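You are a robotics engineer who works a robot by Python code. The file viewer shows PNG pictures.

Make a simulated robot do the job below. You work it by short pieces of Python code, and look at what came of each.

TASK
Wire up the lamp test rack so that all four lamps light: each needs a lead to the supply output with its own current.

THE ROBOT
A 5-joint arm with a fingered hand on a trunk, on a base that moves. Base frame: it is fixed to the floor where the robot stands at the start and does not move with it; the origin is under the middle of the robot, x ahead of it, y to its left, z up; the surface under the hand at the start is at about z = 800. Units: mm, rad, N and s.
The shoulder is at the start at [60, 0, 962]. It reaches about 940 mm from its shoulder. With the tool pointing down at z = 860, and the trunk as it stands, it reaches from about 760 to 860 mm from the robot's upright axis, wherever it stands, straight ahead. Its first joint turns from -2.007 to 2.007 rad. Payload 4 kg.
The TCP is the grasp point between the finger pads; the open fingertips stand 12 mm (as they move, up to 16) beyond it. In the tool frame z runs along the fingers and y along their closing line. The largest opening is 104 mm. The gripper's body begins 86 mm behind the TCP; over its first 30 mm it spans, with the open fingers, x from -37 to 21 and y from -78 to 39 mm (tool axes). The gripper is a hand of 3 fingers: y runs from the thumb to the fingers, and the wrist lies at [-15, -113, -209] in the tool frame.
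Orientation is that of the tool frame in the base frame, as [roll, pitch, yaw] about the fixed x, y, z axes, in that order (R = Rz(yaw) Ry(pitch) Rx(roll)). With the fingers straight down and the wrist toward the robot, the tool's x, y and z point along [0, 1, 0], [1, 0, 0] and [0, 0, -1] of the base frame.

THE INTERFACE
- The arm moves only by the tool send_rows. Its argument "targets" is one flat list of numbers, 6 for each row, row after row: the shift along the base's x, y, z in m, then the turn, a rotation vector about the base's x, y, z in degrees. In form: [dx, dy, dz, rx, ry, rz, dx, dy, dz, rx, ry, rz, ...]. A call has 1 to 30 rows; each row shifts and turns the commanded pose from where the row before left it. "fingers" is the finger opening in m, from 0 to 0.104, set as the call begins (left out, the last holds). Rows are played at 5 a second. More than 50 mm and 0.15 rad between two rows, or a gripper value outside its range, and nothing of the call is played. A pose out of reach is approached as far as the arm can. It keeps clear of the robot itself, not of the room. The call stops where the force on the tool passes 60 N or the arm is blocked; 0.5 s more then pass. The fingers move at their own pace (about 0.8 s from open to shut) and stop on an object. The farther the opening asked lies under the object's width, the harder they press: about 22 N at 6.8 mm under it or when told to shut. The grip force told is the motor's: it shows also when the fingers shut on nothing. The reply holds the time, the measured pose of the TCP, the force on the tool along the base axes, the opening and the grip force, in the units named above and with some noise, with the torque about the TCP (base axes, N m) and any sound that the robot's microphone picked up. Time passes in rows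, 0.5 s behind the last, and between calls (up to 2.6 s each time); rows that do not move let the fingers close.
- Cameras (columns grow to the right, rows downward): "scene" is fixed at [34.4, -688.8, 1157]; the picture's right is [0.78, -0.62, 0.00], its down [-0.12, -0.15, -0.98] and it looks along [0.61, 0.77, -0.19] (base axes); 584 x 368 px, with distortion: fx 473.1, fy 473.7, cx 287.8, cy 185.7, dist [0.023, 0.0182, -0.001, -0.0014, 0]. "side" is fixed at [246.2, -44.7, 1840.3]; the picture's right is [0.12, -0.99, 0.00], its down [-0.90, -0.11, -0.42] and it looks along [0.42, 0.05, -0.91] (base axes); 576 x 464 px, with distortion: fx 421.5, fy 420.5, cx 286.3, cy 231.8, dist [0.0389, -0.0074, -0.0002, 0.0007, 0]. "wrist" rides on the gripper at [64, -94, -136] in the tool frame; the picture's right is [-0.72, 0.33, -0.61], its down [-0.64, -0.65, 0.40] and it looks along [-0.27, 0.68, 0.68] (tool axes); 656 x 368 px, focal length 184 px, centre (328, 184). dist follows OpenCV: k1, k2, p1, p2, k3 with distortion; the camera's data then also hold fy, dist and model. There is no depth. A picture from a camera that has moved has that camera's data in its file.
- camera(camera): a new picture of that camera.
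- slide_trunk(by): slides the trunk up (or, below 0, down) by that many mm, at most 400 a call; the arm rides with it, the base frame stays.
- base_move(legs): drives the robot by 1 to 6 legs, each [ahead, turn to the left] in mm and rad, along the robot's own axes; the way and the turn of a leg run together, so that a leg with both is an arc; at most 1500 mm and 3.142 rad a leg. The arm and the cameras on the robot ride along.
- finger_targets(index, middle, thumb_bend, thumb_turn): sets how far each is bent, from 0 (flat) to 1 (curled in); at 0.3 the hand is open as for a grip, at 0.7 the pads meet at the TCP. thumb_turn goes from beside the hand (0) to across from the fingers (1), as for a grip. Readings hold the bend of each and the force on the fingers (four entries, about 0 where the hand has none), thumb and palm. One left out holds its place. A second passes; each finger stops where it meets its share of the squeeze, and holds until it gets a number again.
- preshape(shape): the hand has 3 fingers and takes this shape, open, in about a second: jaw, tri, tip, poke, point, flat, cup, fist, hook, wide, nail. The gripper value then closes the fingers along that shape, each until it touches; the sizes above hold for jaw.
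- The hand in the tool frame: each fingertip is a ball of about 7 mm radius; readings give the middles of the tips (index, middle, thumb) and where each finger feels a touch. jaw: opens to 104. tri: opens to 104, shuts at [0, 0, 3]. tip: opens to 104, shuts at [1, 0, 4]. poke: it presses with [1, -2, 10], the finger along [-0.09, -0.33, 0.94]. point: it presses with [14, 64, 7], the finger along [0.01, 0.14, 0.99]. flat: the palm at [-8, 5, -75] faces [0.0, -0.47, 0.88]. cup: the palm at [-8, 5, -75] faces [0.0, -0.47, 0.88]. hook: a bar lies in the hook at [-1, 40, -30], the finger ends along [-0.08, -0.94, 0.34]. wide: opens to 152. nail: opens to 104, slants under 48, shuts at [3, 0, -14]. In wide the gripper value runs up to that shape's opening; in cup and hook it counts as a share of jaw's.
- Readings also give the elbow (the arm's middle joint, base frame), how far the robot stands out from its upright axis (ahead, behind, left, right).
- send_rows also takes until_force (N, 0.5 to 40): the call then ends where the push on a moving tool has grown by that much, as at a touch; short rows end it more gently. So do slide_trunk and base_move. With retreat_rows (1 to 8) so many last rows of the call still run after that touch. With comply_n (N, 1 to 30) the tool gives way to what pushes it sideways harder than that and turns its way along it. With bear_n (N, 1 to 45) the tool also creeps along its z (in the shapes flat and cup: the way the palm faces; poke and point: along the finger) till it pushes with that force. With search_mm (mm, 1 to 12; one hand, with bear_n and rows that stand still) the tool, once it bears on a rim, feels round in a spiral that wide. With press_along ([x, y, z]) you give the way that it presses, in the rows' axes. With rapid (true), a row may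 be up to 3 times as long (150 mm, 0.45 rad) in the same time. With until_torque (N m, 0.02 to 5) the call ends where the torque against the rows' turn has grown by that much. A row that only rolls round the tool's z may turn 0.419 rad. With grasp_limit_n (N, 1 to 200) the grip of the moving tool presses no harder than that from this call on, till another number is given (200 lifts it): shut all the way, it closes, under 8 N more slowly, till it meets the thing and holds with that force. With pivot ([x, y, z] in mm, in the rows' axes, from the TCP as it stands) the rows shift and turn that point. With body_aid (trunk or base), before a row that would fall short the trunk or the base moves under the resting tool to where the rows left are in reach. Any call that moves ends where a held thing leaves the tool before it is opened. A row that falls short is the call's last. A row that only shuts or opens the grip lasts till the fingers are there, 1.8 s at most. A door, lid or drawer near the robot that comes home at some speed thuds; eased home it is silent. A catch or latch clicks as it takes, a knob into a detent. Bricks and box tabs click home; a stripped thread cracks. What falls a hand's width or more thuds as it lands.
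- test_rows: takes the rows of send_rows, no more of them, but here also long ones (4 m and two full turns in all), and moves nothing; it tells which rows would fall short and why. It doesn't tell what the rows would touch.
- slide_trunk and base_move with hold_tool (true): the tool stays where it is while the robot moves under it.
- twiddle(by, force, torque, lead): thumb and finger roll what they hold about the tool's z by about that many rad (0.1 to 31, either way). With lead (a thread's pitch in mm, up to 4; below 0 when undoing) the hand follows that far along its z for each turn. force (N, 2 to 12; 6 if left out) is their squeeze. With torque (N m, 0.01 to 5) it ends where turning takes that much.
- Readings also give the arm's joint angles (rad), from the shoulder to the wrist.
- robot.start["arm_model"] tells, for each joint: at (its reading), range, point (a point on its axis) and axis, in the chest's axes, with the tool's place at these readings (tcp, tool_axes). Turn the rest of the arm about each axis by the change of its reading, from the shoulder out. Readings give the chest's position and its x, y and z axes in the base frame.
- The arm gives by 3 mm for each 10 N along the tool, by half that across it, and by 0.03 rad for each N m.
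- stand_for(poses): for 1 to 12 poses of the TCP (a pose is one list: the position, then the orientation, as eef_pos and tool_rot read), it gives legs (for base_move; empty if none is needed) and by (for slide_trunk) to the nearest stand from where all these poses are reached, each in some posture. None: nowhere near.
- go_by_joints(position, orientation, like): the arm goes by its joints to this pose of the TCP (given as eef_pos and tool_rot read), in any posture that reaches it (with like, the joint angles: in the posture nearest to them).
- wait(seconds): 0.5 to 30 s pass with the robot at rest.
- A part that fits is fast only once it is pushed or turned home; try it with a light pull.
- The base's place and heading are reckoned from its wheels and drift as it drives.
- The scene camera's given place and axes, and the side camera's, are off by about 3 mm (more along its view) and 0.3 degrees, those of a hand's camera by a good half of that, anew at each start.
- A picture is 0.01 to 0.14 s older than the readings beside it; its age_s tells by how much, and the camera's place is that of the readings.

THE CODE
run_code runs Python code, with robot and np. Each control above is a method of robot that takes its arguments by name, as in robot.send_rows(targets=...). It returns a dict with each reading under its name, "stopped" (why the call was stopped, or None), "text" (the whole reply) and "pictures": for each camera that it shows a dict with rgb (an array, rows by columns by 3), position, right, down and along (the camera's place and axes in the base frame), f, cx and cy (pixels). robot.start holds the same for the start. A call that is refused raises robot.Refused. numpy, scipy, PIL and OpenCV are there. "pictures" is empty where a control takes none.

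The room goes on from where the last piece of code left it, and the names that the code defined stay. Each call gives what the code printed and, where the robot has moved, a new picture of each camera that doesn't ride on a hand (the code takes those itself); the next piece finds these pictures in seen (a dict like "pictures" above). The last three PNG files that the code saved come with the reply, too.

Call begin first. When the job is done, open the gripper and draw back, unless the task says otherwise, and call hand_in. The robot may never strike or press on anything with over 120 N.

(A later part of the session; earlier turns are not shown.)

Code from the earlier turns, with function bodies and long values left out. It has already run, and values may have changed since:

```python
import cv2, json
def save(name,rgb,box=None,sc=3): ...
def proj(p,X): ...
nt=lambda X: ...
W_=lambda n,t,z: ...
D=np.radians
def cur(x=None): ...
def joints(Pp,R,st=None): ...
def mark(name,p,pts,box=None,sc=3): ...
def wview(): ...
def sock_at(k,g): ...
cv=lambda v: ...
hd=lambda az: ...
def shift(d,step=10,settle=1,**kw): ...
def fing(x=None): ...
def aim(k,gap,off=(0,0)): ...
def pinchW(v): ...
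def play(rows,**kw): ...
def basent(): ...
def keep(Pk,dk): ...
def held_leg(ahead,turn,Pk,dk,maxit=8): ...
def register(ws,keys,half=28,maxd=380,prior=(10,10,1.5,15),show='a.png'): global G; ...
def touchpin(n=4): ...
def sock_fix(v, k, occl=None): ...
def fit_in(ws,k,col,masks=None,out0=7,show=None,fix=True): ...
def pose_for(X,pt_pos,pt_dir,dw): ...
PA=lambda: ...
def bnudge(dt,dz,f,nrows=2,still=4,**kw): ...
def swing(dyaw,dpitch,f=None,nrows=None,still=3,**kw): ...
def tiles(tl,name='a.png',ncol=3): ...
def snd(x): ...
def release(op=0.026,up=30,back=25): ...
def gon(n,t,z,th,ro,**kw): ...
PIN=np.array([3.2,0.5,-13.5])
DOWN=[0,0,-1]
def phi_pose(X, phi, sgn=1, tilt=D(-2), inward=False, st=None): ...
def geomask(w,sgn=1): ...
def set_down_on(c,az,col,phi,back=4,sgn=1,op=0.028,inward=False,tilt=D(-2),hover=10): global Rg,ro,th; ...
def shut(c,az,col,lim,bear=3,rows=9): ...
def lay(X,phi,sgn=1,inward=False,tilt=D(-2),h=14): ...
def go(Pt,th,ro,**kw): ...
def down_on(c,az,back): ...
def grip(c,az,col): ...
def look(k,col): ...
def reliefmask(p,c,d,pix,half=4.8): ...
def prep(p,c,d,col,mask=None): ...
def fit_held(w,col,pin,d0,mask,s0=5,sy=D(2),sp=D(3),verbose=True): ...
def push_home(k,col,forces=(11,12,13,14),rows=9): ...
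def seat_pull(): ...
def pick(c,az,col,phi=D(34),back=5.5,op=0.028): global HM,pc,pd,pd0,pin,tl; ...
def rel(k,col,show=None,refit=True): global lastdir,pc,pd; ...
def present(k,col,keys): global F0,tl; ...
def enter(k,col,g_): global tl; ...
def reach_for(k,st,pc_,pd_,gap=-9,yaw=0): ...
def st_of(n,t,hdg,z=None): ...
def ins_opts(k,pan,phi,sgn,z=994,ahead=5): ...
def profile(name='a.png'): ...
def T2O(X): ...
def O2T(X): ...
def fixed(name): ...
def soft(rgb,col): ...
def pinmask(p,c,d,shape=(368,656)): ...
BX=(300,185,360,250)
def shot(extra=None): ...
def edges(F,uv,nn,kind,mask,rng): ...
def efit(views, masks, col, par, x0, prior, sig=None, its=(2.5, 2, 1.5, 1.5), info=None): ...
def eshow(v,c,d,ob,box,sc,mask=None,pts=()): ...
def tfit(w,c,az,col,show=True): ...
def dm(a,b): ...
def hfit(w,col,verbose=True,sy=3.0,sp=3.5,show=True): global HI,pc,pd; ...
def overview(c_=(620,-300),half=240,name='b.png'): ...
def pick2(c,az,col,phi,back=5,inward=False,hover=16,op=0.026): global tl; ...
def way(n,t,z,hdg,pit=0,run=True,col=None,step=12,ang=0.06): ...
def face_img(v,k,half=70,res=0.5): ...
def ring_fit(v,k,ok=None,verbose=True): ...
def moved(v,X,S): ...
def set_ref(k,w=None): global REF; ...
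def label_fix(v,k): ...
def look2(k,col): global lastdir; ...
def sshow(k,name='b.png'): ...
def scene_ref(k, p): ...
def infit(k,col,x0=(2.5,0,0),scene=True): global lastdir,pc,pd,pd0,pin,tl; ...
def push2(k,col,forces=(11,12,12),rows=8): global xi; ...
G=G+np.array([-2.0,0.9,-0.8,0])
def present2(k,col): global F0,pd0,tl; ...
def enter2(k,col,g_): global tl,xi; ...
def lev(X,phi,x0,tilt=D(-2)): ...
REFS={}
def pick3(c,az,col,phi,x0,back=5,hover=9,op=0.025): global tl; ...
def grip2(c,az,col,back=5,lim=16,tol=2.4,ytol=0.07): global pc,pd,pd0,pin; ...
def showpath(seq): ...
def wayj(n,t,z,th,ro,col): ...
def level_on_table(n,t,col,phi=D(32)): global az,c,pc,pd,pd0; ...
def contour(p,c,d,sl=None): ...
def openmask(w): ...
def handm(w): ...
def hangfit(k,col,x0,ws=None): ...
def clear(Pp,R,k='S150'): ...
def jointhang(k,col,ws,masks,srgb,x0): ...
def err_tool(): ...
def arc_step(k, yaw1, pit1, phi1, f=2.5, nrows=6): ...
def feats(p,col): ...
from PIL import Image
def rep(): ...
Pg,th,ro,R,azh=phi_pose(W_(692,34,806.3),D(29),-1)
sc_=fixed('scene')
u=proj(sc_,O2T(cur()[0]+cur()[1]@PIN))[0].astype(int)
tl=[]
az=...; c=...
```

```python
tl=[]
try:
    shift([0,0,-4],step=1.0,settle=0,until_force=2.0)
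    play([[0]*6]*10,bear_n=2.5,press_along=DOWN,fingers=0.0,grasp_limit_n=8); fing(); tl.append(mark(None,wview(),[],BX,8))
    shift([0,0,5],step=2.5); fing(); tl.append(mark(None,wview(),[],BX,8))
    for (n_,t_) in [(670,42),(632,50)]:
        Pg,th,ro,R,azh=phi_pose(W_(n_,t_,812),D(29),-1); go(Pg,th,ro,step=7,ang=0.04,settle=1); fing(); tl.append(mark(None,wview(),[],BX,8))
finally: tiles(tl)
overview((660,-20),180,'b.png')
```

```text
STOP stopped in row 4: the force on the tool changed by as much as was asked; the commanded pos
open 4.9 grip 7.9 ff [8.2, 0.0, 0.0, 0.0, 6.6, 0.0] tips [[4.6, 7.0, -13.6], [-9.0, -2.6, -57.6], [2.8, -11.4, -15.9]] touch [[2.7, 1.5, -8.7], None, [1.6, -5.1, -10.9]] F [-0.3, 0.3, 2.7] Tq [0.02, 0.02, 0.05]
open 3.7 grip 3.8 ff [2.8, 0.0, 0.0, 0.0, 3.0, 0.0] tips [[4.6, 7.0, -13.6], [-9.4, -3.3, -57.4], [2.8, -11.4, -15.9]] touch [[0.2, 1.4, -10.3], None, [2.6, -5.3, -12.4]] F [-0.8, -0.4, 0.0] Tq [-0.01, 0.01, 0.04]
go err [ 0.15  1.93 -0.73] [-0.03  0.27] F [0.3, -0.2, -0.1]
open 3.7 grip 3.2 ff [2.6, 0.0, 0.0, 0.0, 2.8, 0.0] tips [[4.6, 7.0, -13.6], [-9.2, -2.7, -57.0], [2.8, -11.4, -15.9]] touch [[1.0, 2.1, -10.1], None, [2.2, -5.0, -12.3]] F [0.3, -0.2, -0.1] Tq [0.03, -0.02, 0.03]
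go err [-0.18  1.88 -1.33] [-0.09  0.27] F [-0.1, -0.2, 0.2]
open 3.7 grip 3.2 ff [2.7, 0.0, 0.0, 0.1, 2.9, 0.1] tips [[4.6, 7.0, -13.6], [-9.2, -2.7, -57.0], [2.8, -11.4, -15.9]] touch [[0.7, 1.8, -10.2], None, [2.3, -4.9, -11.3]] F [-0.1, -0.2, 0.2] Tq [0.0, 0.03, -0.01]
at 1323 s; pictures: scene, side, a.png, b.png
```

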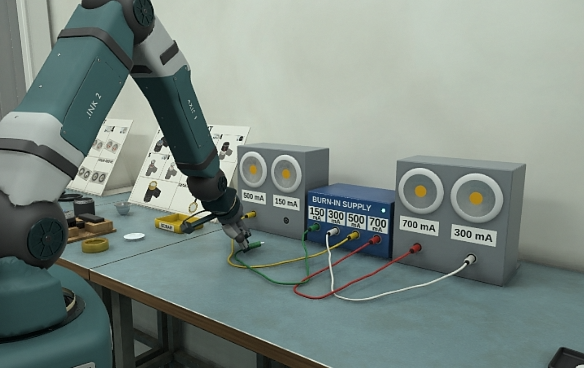

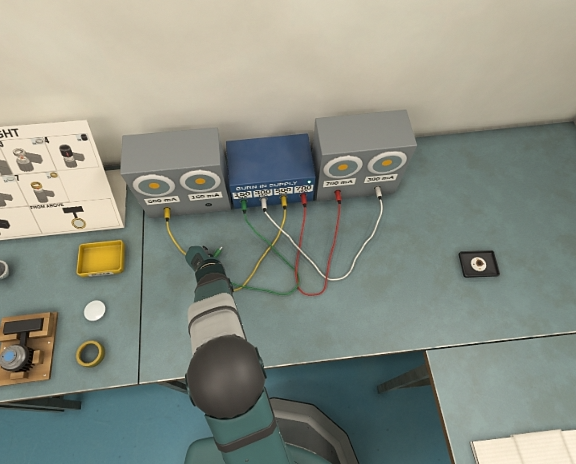

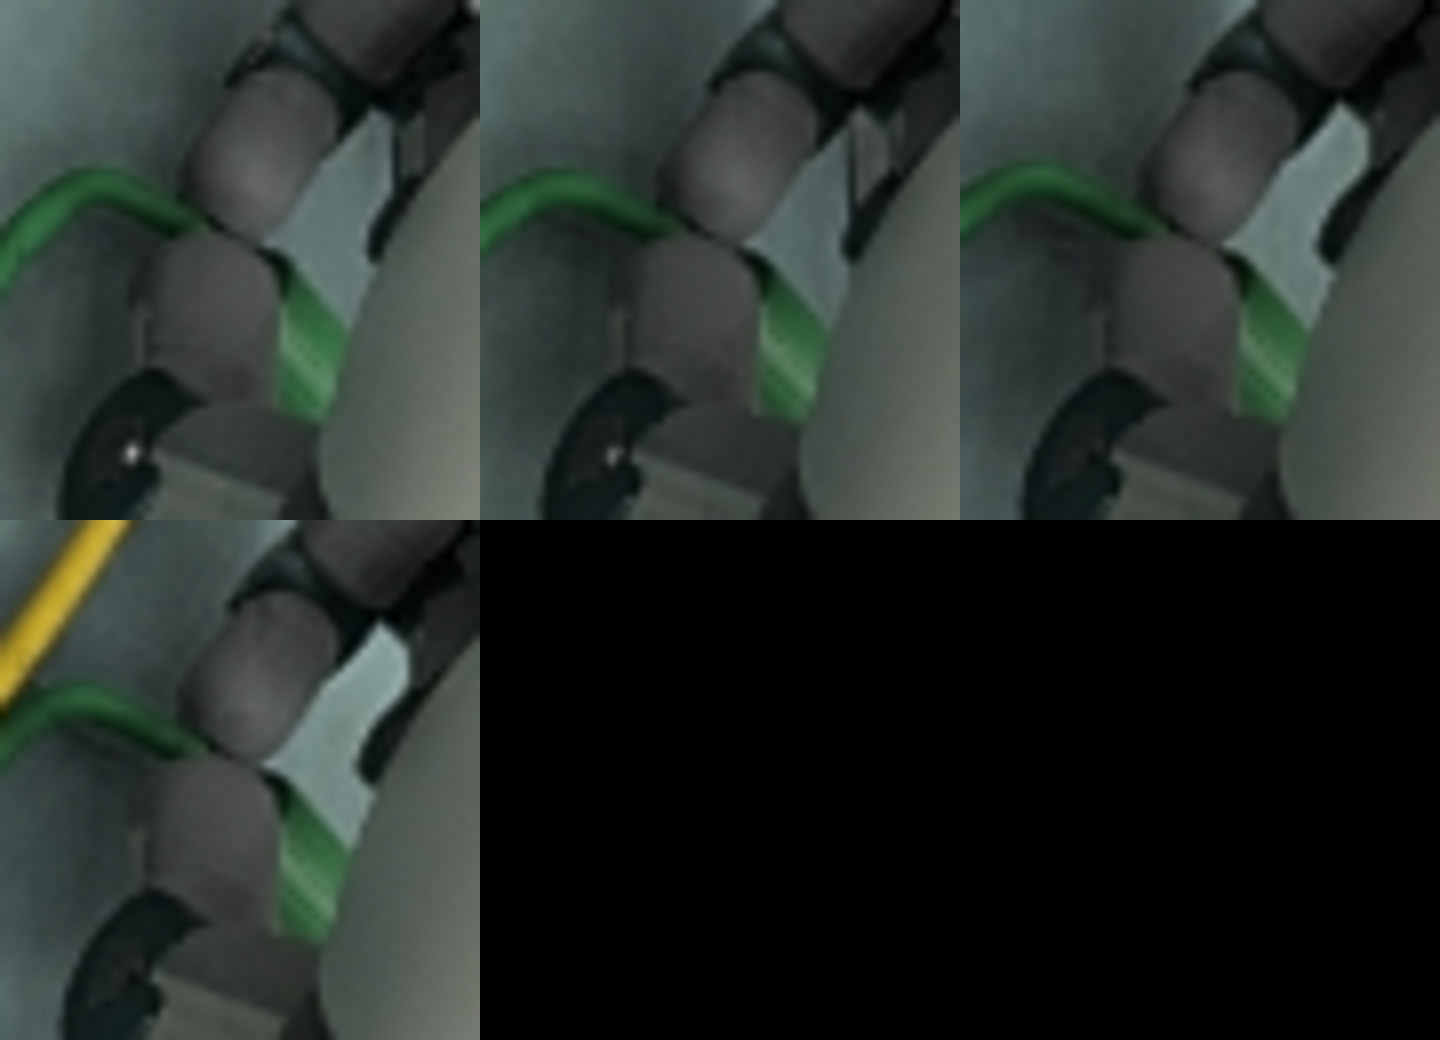

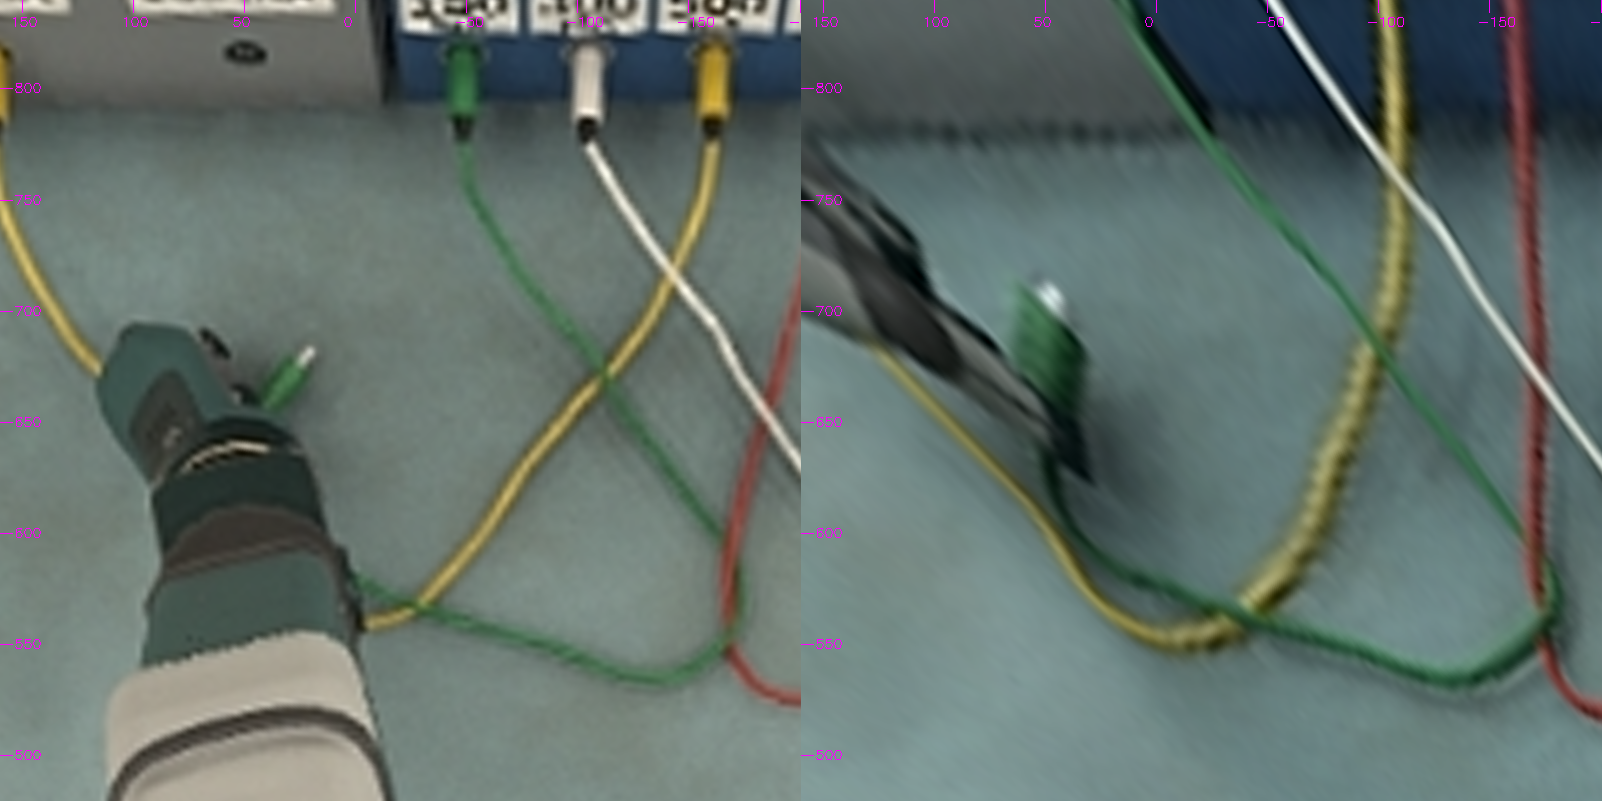

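```python
tl=[]
try:
    for (n_,t_) in [(648,22),(664,-4),(674,-20)]:
        Pg,th,ro,R,azh=phi_pose(W_(n_,t_,812),D(29),-1); go(Pg,th,ro,step=5,ang=0.04,settle=1); fing(); tl.append(mark(None,wview(),[],BX,8))
finally: tiles(tl)
print(np.degrees(azh))
overview((660,-20),180,'b.png')
```

```text
go err [ 1.42 -1.89  1.67] [ 0.08 -0.13] F [-0.5, 0.7, -0.3]
open 3.7 grip 2.9 ff [2.7, 0.0, 0.0, 0.1, 2.9, 0.0] tips [[4.6, 7.0, -13.6], [-9.2, -2.7, -57.0], [2.8, -11.4, -15.9]] touch [[0.8, 2.0, -9.7], None, [1.9, -5.1, -11.6]] F [-0.5, 0.7, -0.3] Tq [-0.01, 0.01, 0.0]
go err [-2.32  0.64 -1.33] [ 0.31 -0.13] F [0.7, 0.7, -0.4]
open 4.1 grip 3.0 ff [2.7, 0.0, 0.0, 0.1, 3.0, 0.0] tips [[4.6, 7.0, -13.6], [-9.2, -2.7, -57.0], [2.8, -11.4, -15.9]] touch [[0.9, 2.6, -9.7], None, [1.9, -5.8, -11.5]] F [0.7, 0.7, -0.4] Tq [0.01, 0.01, -0.01]
go err [-0.1  -0.91  0.57] [-0.09 -0.01] F [-0.5, 0.5, 0.3]
open 4.1 grip 3.2 ff [2.8, 0.0, 0.1, 0.0, 2.9, 0.0] tips [[4.6, 7.0, -13.6], [-9.2, -2.7, -57.0], [2.8, -11.4, -15.9]] touch [[0.4, 2.2, -9.3], None, [2.2, -4.7, -12.3]] F [-0.5, 0.5, 0.3] Tq [0.04, 0.06, -0.02]
-52.126599169006674
at 1328 s; pictures: scene, side, a.png, b.png
```

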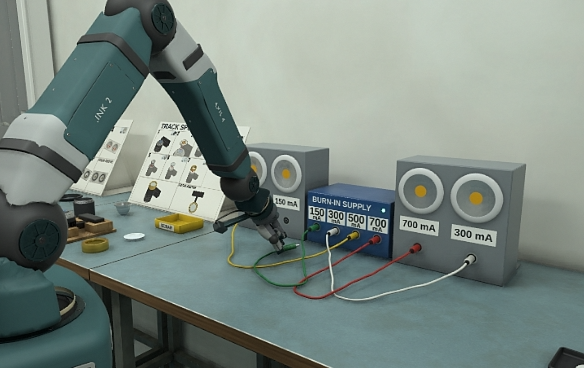

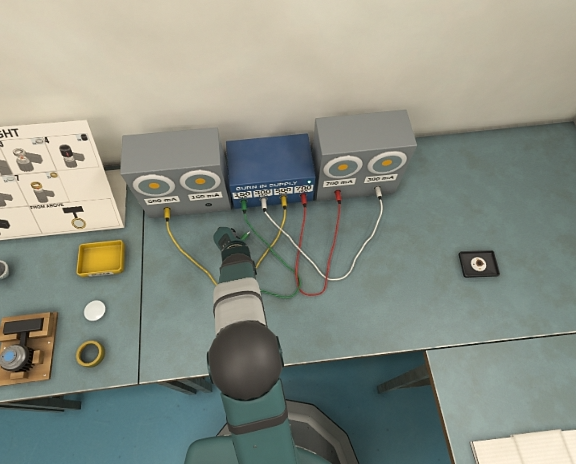

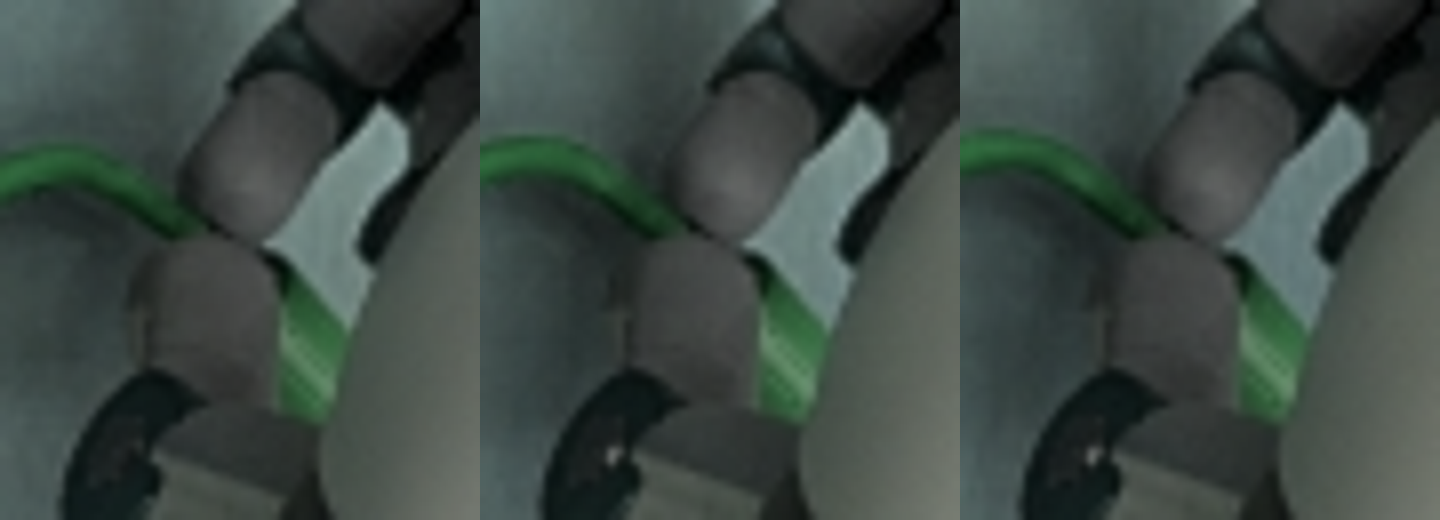

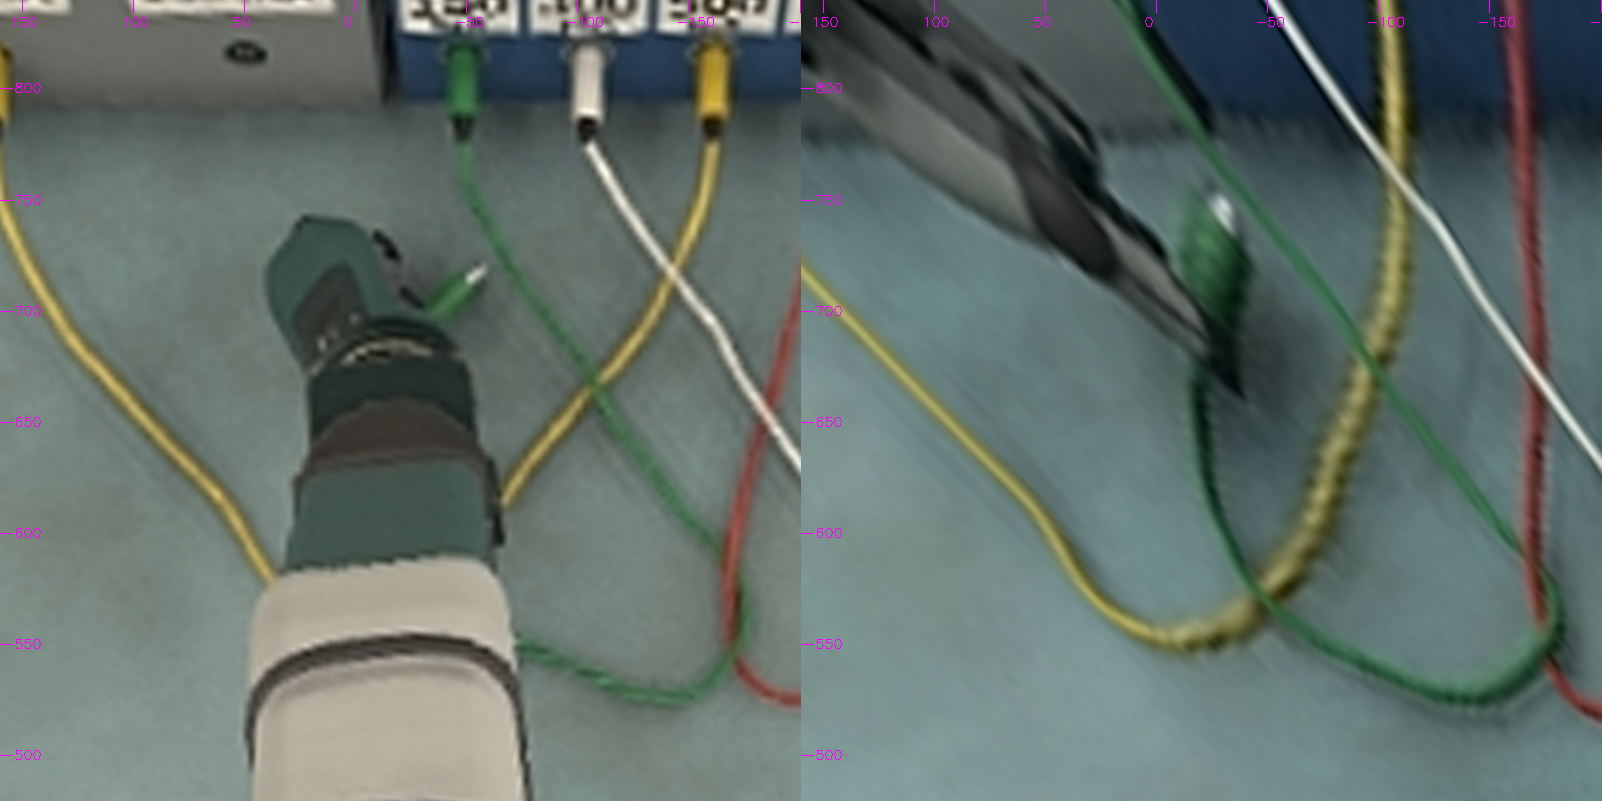

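```python
tl=[]
try:
    x=shift([0,0,-7],step=1.0,settle=1,until_force=1.8); print('pinch z %.1f'%(cur()[0]+cur()[1]@PIN)[2])
    play([[0]*6]*3,fingers=0.012); play([[0]*6]*3,fingers=0.026); shift([0,0,3],settle=2); fing()
    w=wview(); tl.append(mark(None,w,[],BX,8))
    c=cur()[0]+cur()[1]@PIN+hd(azh+D(25))*21; c[2]=806.3
    c,az,pct,pdt,v=tfit(w,c,azh+D(28),'G'); print('pinch',nt(pinchW(v)))
finally: tiles(tl)
overview((690,-30),100,'b.png')
```

```text
STOP stopped in row 8: the force on the tool changed by as much as was asked; the commanded pos
pinch z 807.0
open 25.6 grip 0.0 ff [0.0, 0.1, 0.0, 0.0, 0.0, 0.1] tips [[2.6, 20.1, -13.3], [-9.1, -4.5, -47.3], [2.0, -21.1, -14.8]] touch None F [-0.6, -0.4, 0.7] Tq [-0.03, 0.02, -0.02]
G [693.  -34.6] az -36.7 rms 0.25 | in tool [-13.53   7.05   0.26] phi 29.6 yaw 15.5 ahead 22.3
pinch [674.65 -21.87 809.97]
at 1333 s; pictures: scene, side, a.png, b.png
```

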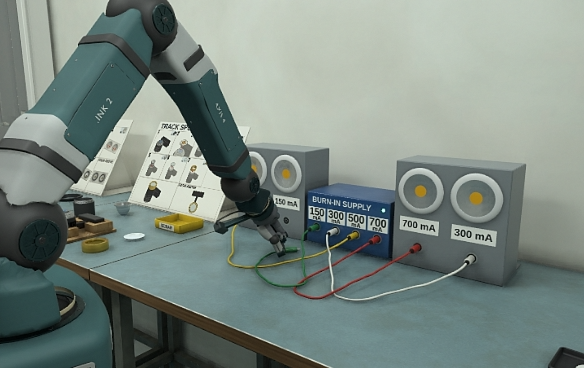

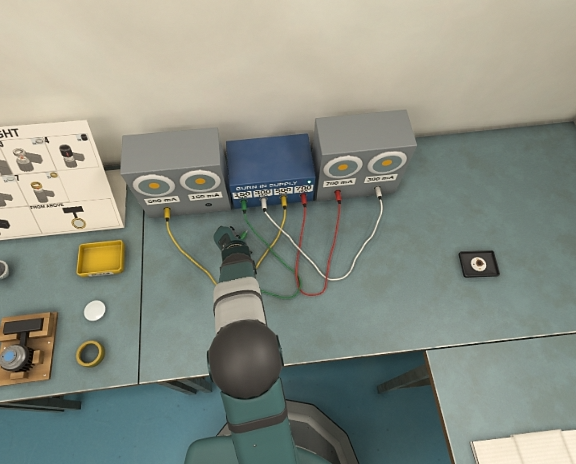

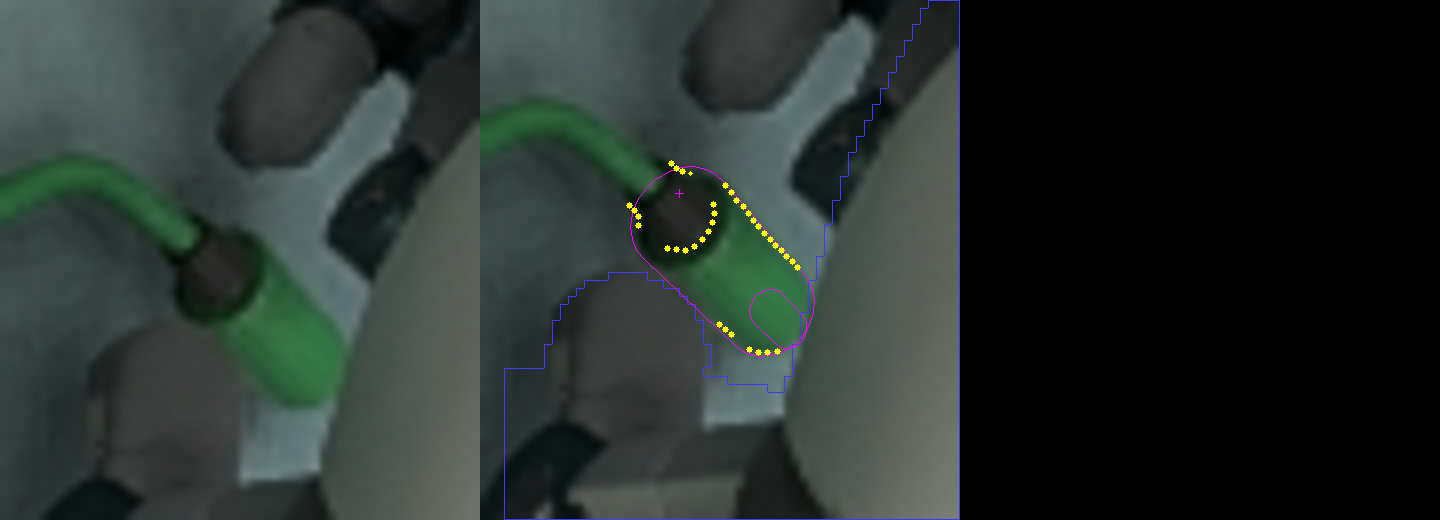

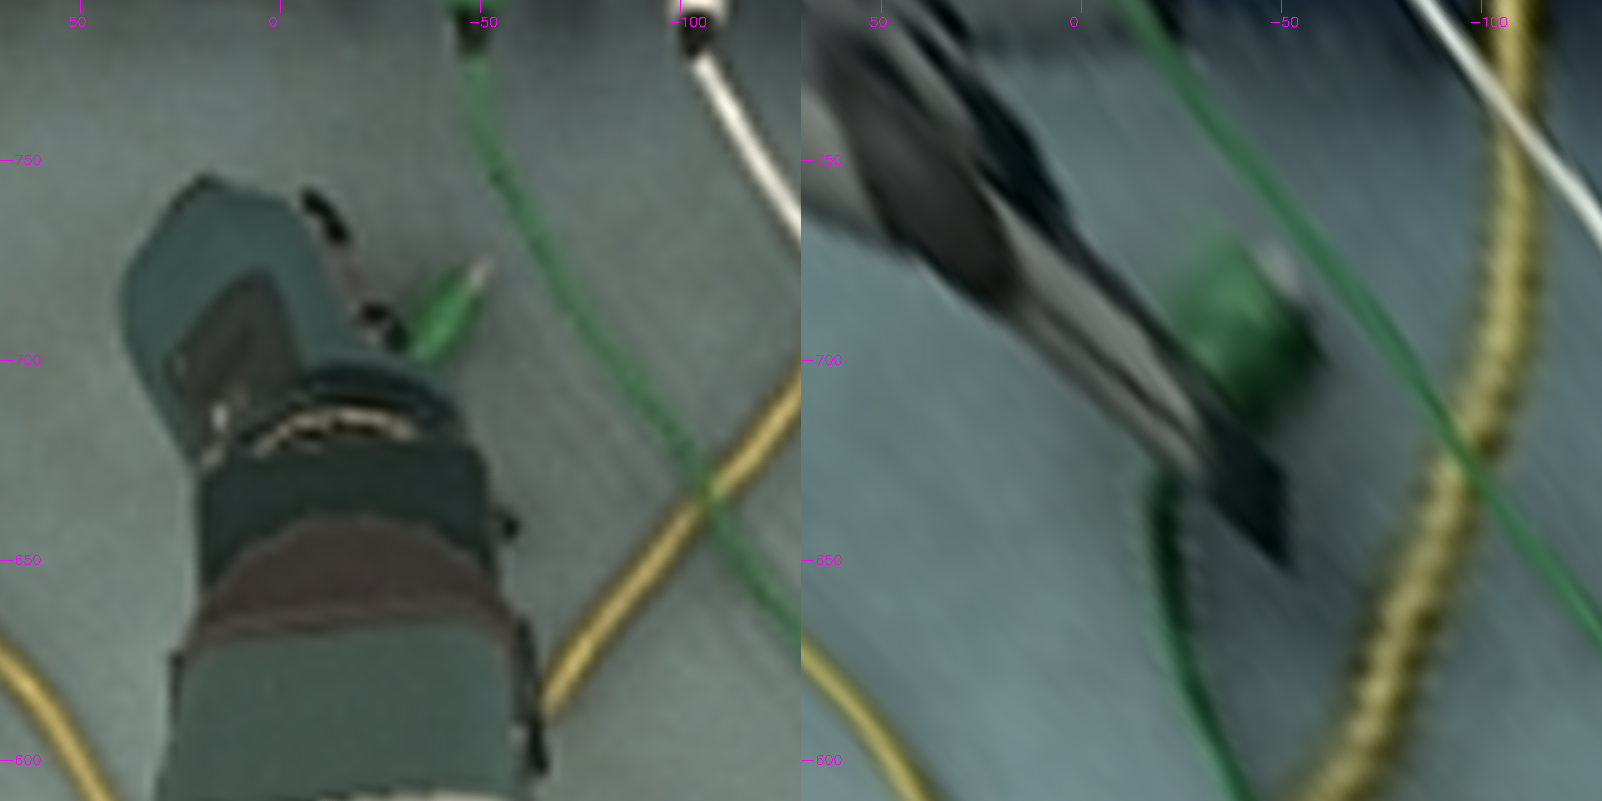

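```python
tl=[]
try:
    d=c-3.5*hd(az)-pinchW(v); d[2]=0; shift(d,step=3,settle=2); fing()
    c,az,pct,pdt,v=tfit(wview(),c,az,'G')
    d=c-3.5*hd(az)-pinchW(v); print(nt(d)); assert np.hypot(*d[:2])<6
    shift([d[0],d[1],0]); shift([0,0,d[2]-3],step=1.2,settle=0,until_force=2.5); fing(); print('pinch z %.1f'%(cur()[0]+cur()[1]@PIN)[2])
    x=play([[0]*6]*10,bear_n=3,press_along=DOWN,fingers=0.0,grasp_limit_n=9); fing()
    c,az,pct,pdt,v=tfit(wview(),c,azh+D(3),'G'); print('pinch',nt(pinchW(v)),touchpin(3))
finally: tiles(tl)
```

```text
open 25.6 grip 0.0 ff [0.0, 0.0, 0.1, 0.0, 0.0, 0.1] tips [[2.6, 20.1, -13.3], [-9.1, -4.5, -47.3], [2.0, -21.1, -14.8]] touch None F [-0.9, -0.2, -0.3] Tq [0.0, -0.02, 0.0]
G [692.79 -35.51] az -37.2 rms 0.35 | in tool [ 2.25  0.93 -9.37] phi 29.8 yaw 16.1 ahead 2.9
[-0.66  0.16 -3.13]
STOP stopped in row 6: the force on the tool changed by as much as was asked; the commanded pos
open 25.7 grip 0.1 ff [0.0, 0.0, 0.0, 0.0, 1.0, 0.1] tips [[2.6, 20.1, -13.3], [-9.1, -4.5, -47.3], [2.0, -21.1, -14.8]] touch [None, None, [7.3, -22.5, -7.9]] F [0.3, -0.5, 1.8] Tq [0.0, 0.0, -0.01]
pinch z 807.9
open 8.1 grip 8.6 ff [10.8, 0.0, 0.1, 0.0, 9.5, 0.0] tips [[3.1, 10.3, -14.2], [-8.3, -1.8, -59.2], [3.2, -12.8, -15.3]] touch [[2.3, 5.1, -9.2], None, [3.6, -7.7, -12.7]] F [-0.4, 0.3, 3.3] Tq [0.03, 0.02, 0.05]
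G [692.43 -35.26] az -52.9 rms 0.37 | in tool [ -1.17   0.7  -10.06] phi 29.2 yaw 0.3 ahead 5.5
pinch [688.96 -31.   807.16] [ 2.57  0.25 -9.9 ]
at 1342 s; pictures: scene, side, a.png
```

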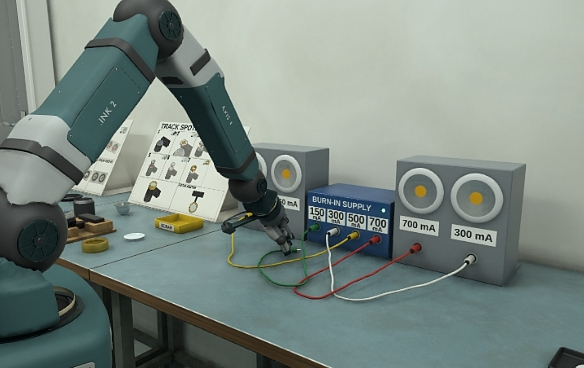

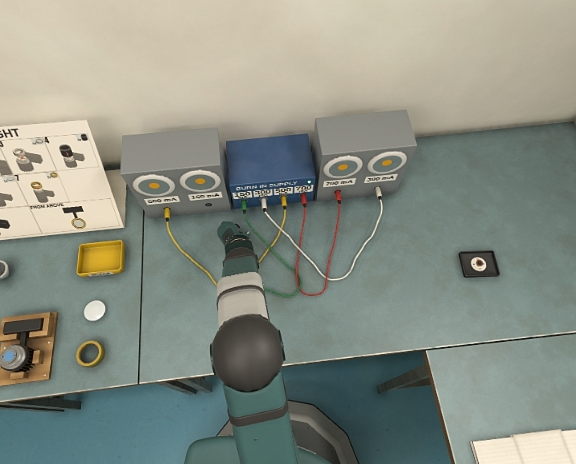

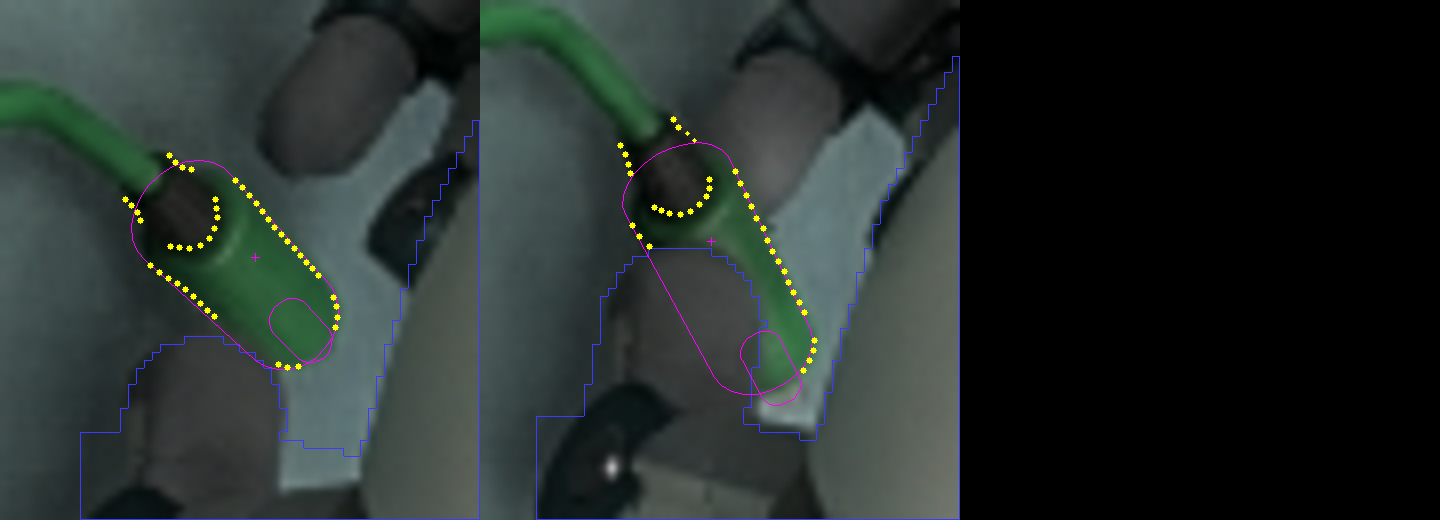

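```python
tl=[]
try:
    pd0=pdt.copy(); pc,pd=pct.copy(),pdt.copy(); pinG=pct-pd0*((pct-PIN)@pd0)
    shift([0,0,6],step=3,settle=0); fing(); play([[0]*6]*2,fingers=0.0,grasp_limit_n=12); shift([0,0,8],step=4,settle=2); fing()
    pinT=touchpin(3); pin=(pinG+pinT)/2; print(pinG,pinT); hfit(wview(),'G'); rep()
finally: tiles(tl)
for q in [(688,-10,828,-42,0),(690,15,840,-28,0),(696,35,850,-13,0),(702,44,856,0,0)]: way(*q,run=False)
Pp,th,ro,R=aim('L150',-9); print(np.degrees([th,ro]),joints(Pp,R),clear(Pp,R,'L150'))
```

```text
open 7.8 grip 4.5 ff [4.6, 0.0, 0.0, 0.1, 4.4, 0.0] tips [[2.7, 10.3, -13.0], [-8.3, -3.1, -58.2], [3.0, -13.2, -15.7]] touch [[2.2, 4.3, -11.4], None, [4.6, -7.5, -14.0]] F [-0.2, -0.6, 0.1] Tq [0.0, 0.02, 0.02]
open 7.9 grip 5.1 ff [5.2, 0.1, 0.0, 0.0, 5.0, 0.1] tips [[4.1, 9.8, -13.6], [-7.6, -2.8, -57.7], [3.0, -13.2, -15.7]] touch [[2.2, 4.5, -10.8], None, [4.4, -8.0, -14.3]] F [0.0, 0.3, 0.1] Tq [0.02, -0.01, 0.0]
[  3.63   0.67 -12.74] [  3.02   0.32 -12.07]
held c [-1.62  0.57 -9.74] phi 25.5 yaw -0.2 tip [-22.61   0.48   0.26] ahead 5.6 rms 0.31 sd [0.4 0.5 0.7 0.8 1. ]
   pinch z 821.1 heading -53 pitch 4 | out-of-grip offset 1.3 touchpin [  2.9   0.6 -11.8]
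(688, -10, 828, -42, 0) [148. -52.] [-0.4   0.59  1.74  0.25 -0.91] 504 tilt 15
(690, 15, 840, -28, 0) [154. -65.] [-0.45  0.62  1.63  0.44 -1.13] 530 tilt 23
(696, 35, 850, -13, 0) [158. -79.] [-0.49  0.65  1.54  0.56 -1.37] 550 tilt 30
(702, 44, 856, 0, 0) [159. -91.] [-0.51  0.66  1.5   0.62 -1.59] 559 tilt 35
[159.54 -92.73] (array([-0.5 ,  0.84,  1.21,  0.73, -1.62]), np.float64(614.0086913071739), np.float64(2.784442421999698)) ('table 20', 'face', array([13., 16., 26., 48.,  9.,  7., 21., 14., 15., 29., 20., 39.]))
at 1347 s; pictures: scene, side, a.png
```

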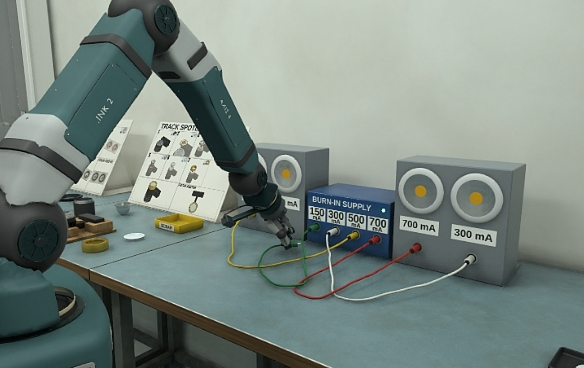

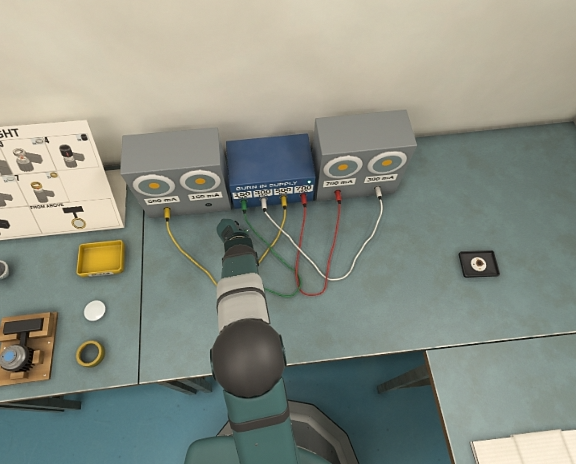

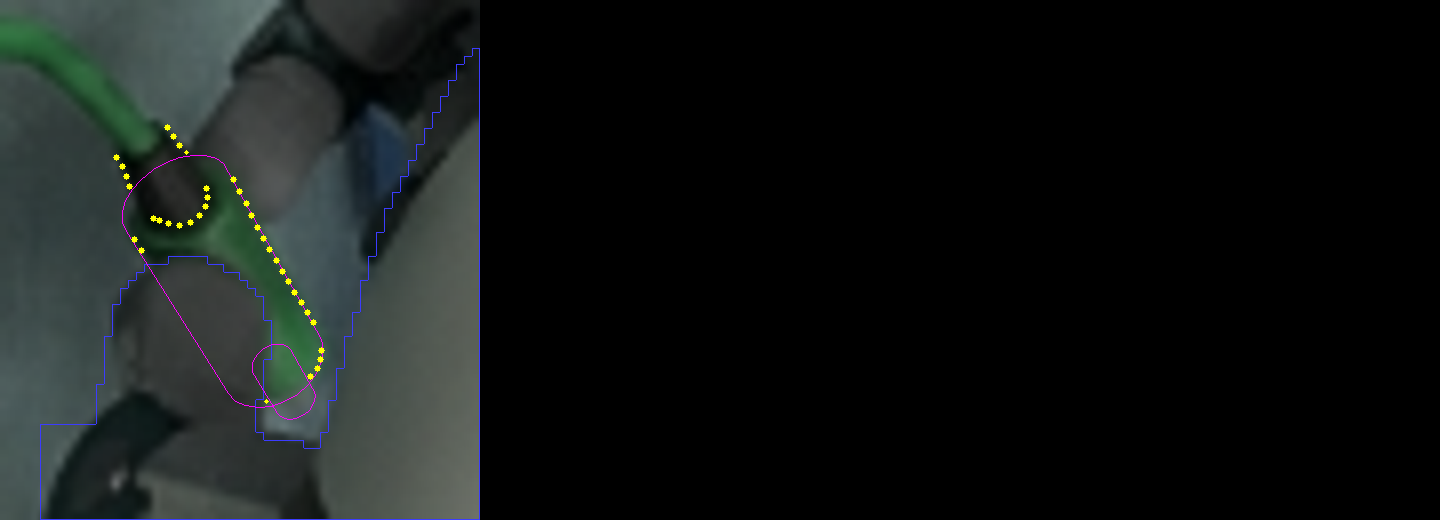

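```python
tl=[]
try:
    play([[0]*6]*5,fingers=0.0,grasp_limit_n=11); fing(); pd0=pd.copy(); hfit(wview(),'G'); rep()
    way(688,-10,826,-42,0,col='G')
    way(690,15,836,-28,0,col='G')
finally: tiles(tl)
fing()
```

```text
open 7.9 grip 5.5 ff [5.2, 0.0, 0.0, 0.1, 5.1, 0.0] tips [[4.1, 9.8, -13.6], [-7.6, -2.8, -57.7], [3.0, -13.2, -15.7]] touch [[1.9, 5.5, -11.2], None, [3.9, -7.7, -14.7]] F [-0.4, -0.2, -1.0] Tq [0.03, -0.01, -0.02]
held c [-1.71  0.59 -9.68] phi 25.2 yaw -0.4 tip [-22.75   0.41   0.21] ahead 5.7 rms 0.32 sd [0.4 0.5 0.7 0.8 1. ]
   pinch z 821.1 heading -54 pitch 4 | out-of-grip offset 1.4 touchpin [  2.8   0.4 -11.7]
go err [ 1.09  1.26 -0.04] [-0.22 -0.01] F [0.1, 0.3, 0.0]
   7.9 [5.1, 0.0, 0.0, 0.0, 4.8, 0.0] [4.1, 9.8, -13.6] [3.0, -13.2, -15.7]
held c [-1.48  0.55 -9.74] phi 23.8 yaw -1.1 tip [-22.75   0.11  -0.35] ahead 5.5 rms 0.33 sd [0.4 0.5 0.7 0.7 0.9]
go err [-0.38  0.25 -1.49] [0.   0.27] F [-0.4, 0.6, -0.6]
   7.6 [4.5, 0.0, 0.1, 0.0, 4.5, 0.0] [4.1, 9.8, -13.6] [2.9, -14.1, -15.1]
held c [-1.44  0.18 -9.36] phi 22.3 yaw -0.9 tip [-22.94  -0.17  -0.54] ahead 5.6 rms 0.32 sd [0.5 0.6 0.7 0.8 0.9]
open 7.6 grip 5.1 ff [4.5, 0.0, 0.1, 0.0, 4.5, 0.0] tips [[4.1, 9.8, -13.6], [-7.6, -2.8, -57.7], [2.9, -14.1, -15.1]] touch [[1.3, 4.1, -10.6], None, [3.5, -7.9, -12.8]] F [-0.4, 0.6, -0.6] Tq [-0.01, -0.01, -0.01]
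at 1354 s; pictures: scene, side, a.png
```

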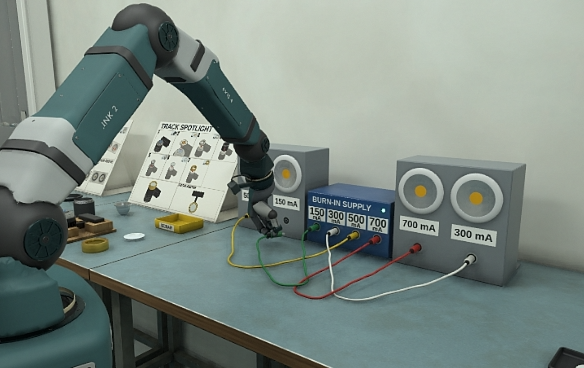

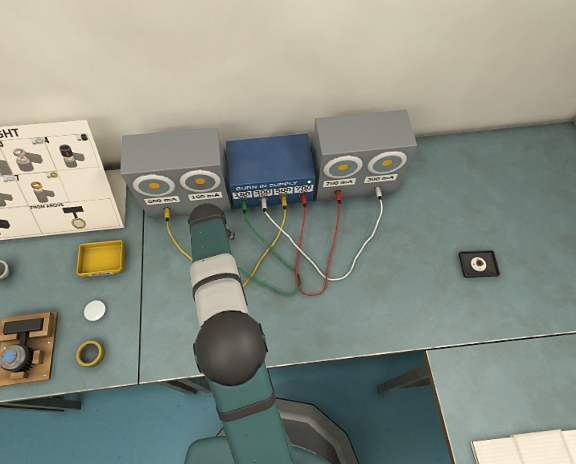

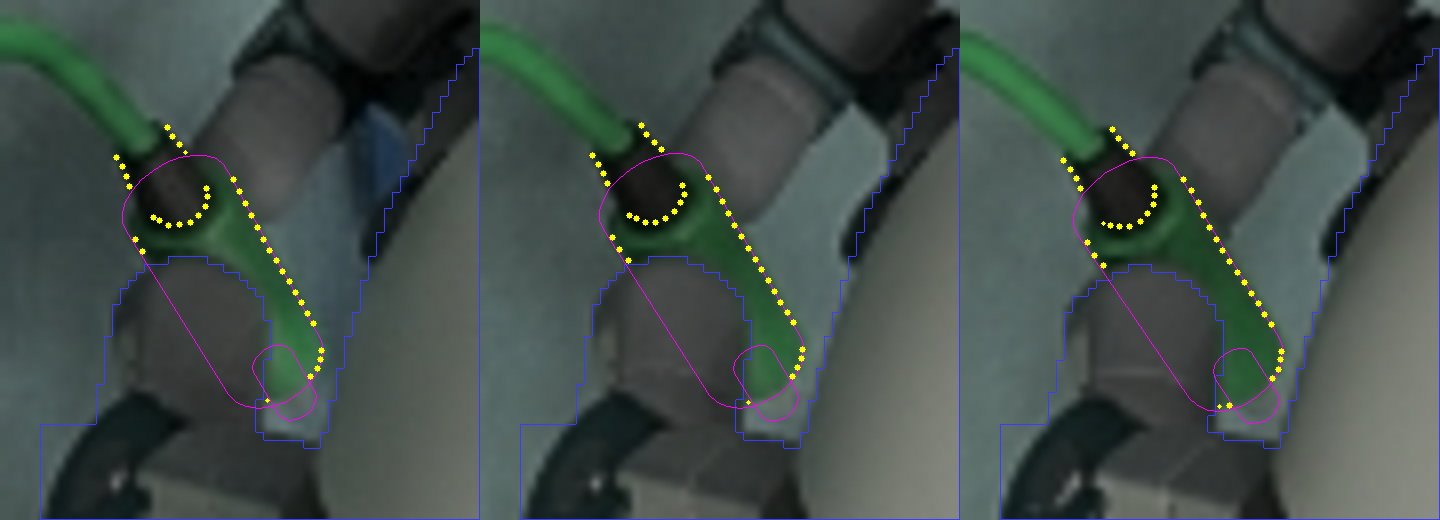

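```python
tl=[]
try:
    x=play([[0]*6]*4,fingers=0.0,grasp_limit_n=16); fing(); print(x['text'][:1500]); pd0=pd.copy(); hfit(wview(),'G'); rep()
finally: tiles(tl)
```

```text
open 6.0 grip 7.3 ff [7.0, 0.1, 0.0, 0.0, 7.0, 0.0] tips [[4.0, 8.8, -13.0], [-8.0, -2.1, -57.8], [2.9, -14.1, -15.1]] touch [[2.0, 3.4, -10.0], None, [3.8, -7.8, -13.1]] F [0.0, -0.4, 0.7] Tq [-0.01, -0.03, 0.01]
time_s: 1355.3
eef_pos: [674.0, 168.9, 824.5]
tool_rot: [-2.68, 0.367, 3.081]
contact_force: [0.0, -0.4, 0.7]
mean force: [0.03, -0.08, -0.22]
torque: [-0.01, -0.03, 0.01]
opening: 6.0
finger_force: 7.3
shape: nail
bend: [0.75, 1.0, 0.5, 1.0]
finger forces: [7.0, 0.1, 0.0, 0.0, 7.0, 0.0]
fingertips: [[4.0, 8.8, -13.0], [-8.0, -2.1, -57.8], [2.9, -14.1, -15.1]]
touch: [[2.0, 3.4, -10.0], -, [3.8, -7.8, -13.1]]
joint angles: [-0.456, 0.646, 0.0, 1.59, 0.0, 0.497, -1.127]
elbow: [327.4, 41.1, 1241.9]
joints allow a turn about the tool's z of: [0.0, 0.0]
trunk travel left (down, up): [-507.0, 483.0]
robot x, y, heading: [49.9, -57.0, -0.038]
stands out: [633.0, 286.0, 326.0, 326.0]
chest position: [52.7, -51.1, 994.1]
chest axes: [[0.9994, -0.0358, -0.0001], [0.0358, 0.9994, -0.0002], [0.0001, 0.0002, 1.0]]
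held c [-1.53 -0.22 -8.91] phi 21.8 yaw -2.9 tip [-23.09  -1.4   -0.27] ahead 5.8 rms 0.28 sd [0.5 0.6 0.8 0.8 0.9]
   pinch z 834.4 heading -29 pitch 2 | out-of-grip offset 2.5 touchpin [  2.9  -0.1 -10.7]
at 1357 s; pictures: scene, side, a.png
```

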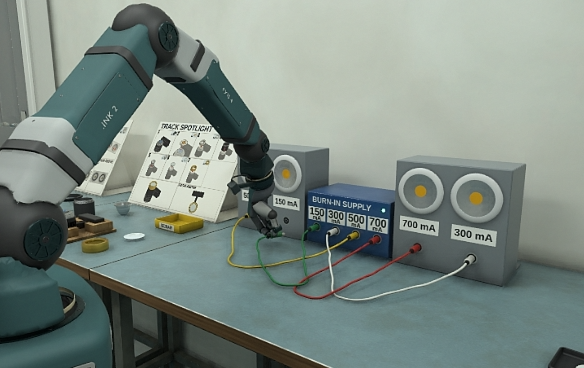

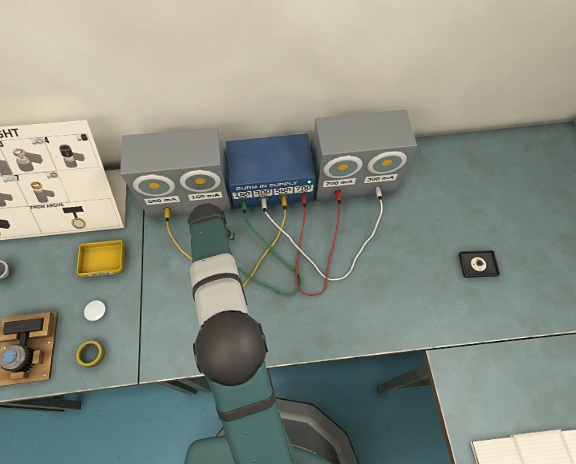

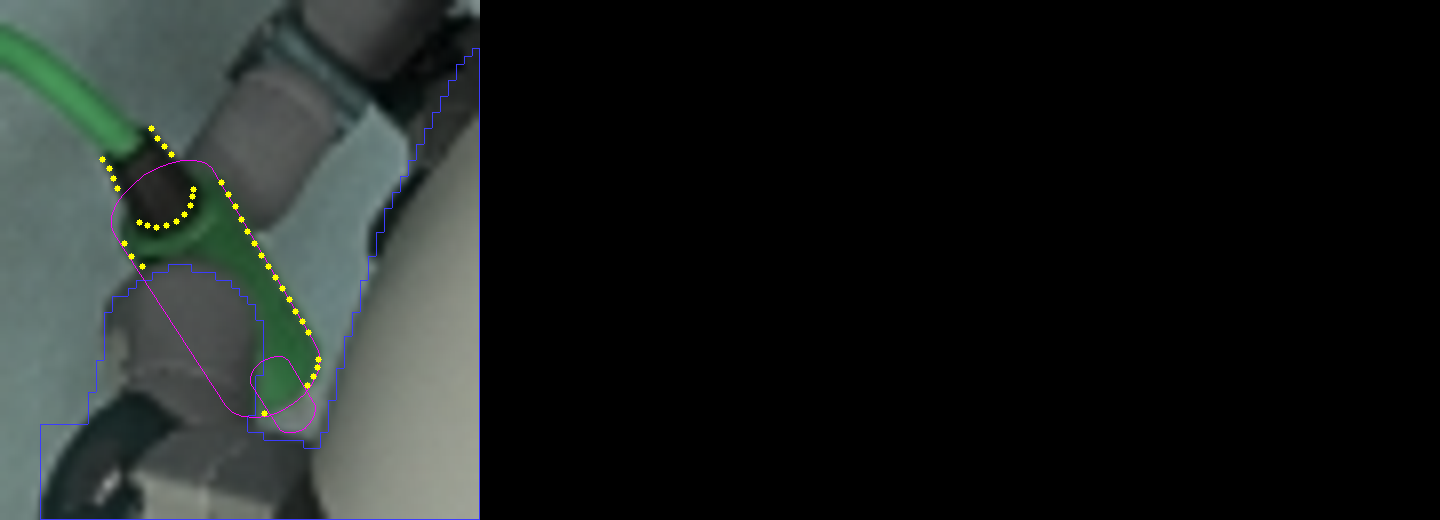

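```python
tl=[]
try:
    pin=(pin+touchpin(3))/2; pd0=pd.copy()
    way(696,35,845,-13,0,col='G')
    way(704,44,848,0,0,col='G'); rep()
finally: tiles(tl)
fing(); Pp,th,ro,R=aim('L150',-9); print(np.degrees([th,ro]),joints(Pp,R),clear(Pp,R,'L150'))
REF=REFS['L150']; print(nt(sock_at('L150',G)))
w=wview(); v=label_fix(cv(w),'L150'); print(nt(v['fix']),v['q'])
Image.fromarray(cv2.resize(w['rgb'],None,fx=2,fy=2,interpolation=cv2.INTER_CUBIC)).save('b.png')
```

```text
go err [-0.53 -0.84  2.16] [ 0.19 -0.25] F [0.4, -0.1, -0.6]
   6.0 [7.0, 0.1, 0.1, 0.0, 6.8, 0.0] [4.0, 8.8, -13.0] [2.9, -14.1, -15.1]
held c [-1.57 -0.27 -8.85] phi 21.6 yaw -3.0 tip [-23.15  -1.49  -0.3 ] ahead 5.3 rms 0.31 sd [0.4 0.5 0.7 0.8 0.9]
go err [ 0.14 -1.8   0.37] [-0.14  0.18] F [-0.9, -0.8, -0.3]
   6.0 [6.9, 0.0, 0.0, 0.1, 6.9, 0.0] [4.0, 8.8, -13.0] [2.9, -14.1, -15.1]
held c [-1.33 -0.35 -8.99] phi 21.2 yaw -3.6 tip [-22.97  -1.79  -0.61] ahead 5.0 rms 0.33 sd [0.4 0.5 0.7 0.8 0.9]
   pinch z 848.4 heading -0 pitch 1 | out-of-grip offset 2.6 touchpin [  2.4  -0.1 -10.8]
open 6.0 grip 7.3 ff [7.0, 0.0, 0.0, 0.1, 6.9, 0.0] tips [[4.0, 8.8, -13.0], [-8.0, -2.1, -57.8], [2.9, -14.1, -15.1]] touch [[1.8, 3.9, -10.1], None, [3.7, -8.6, -13.1]] F [1.2, 0.2, -1.0] Tq [0.0, 0.01, 0.01]
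[165.1  -92.84] (array([-0.5 ,  0.91,  1.06,  0.91, -1.62]), np.float64(636.0532513399493), np.float64(2.881557080750128)) ('table 20', 'face', array([14., 18., 28., 45.,  8.,  7., 17., 12., 12., 23.,  8., 19.]))
[779.26  46.77 843.04]
[-0.44  0.24 -0.76] (10280, 0.11)
at 1363 s; pictures: scene, side, a.png, b.png
```

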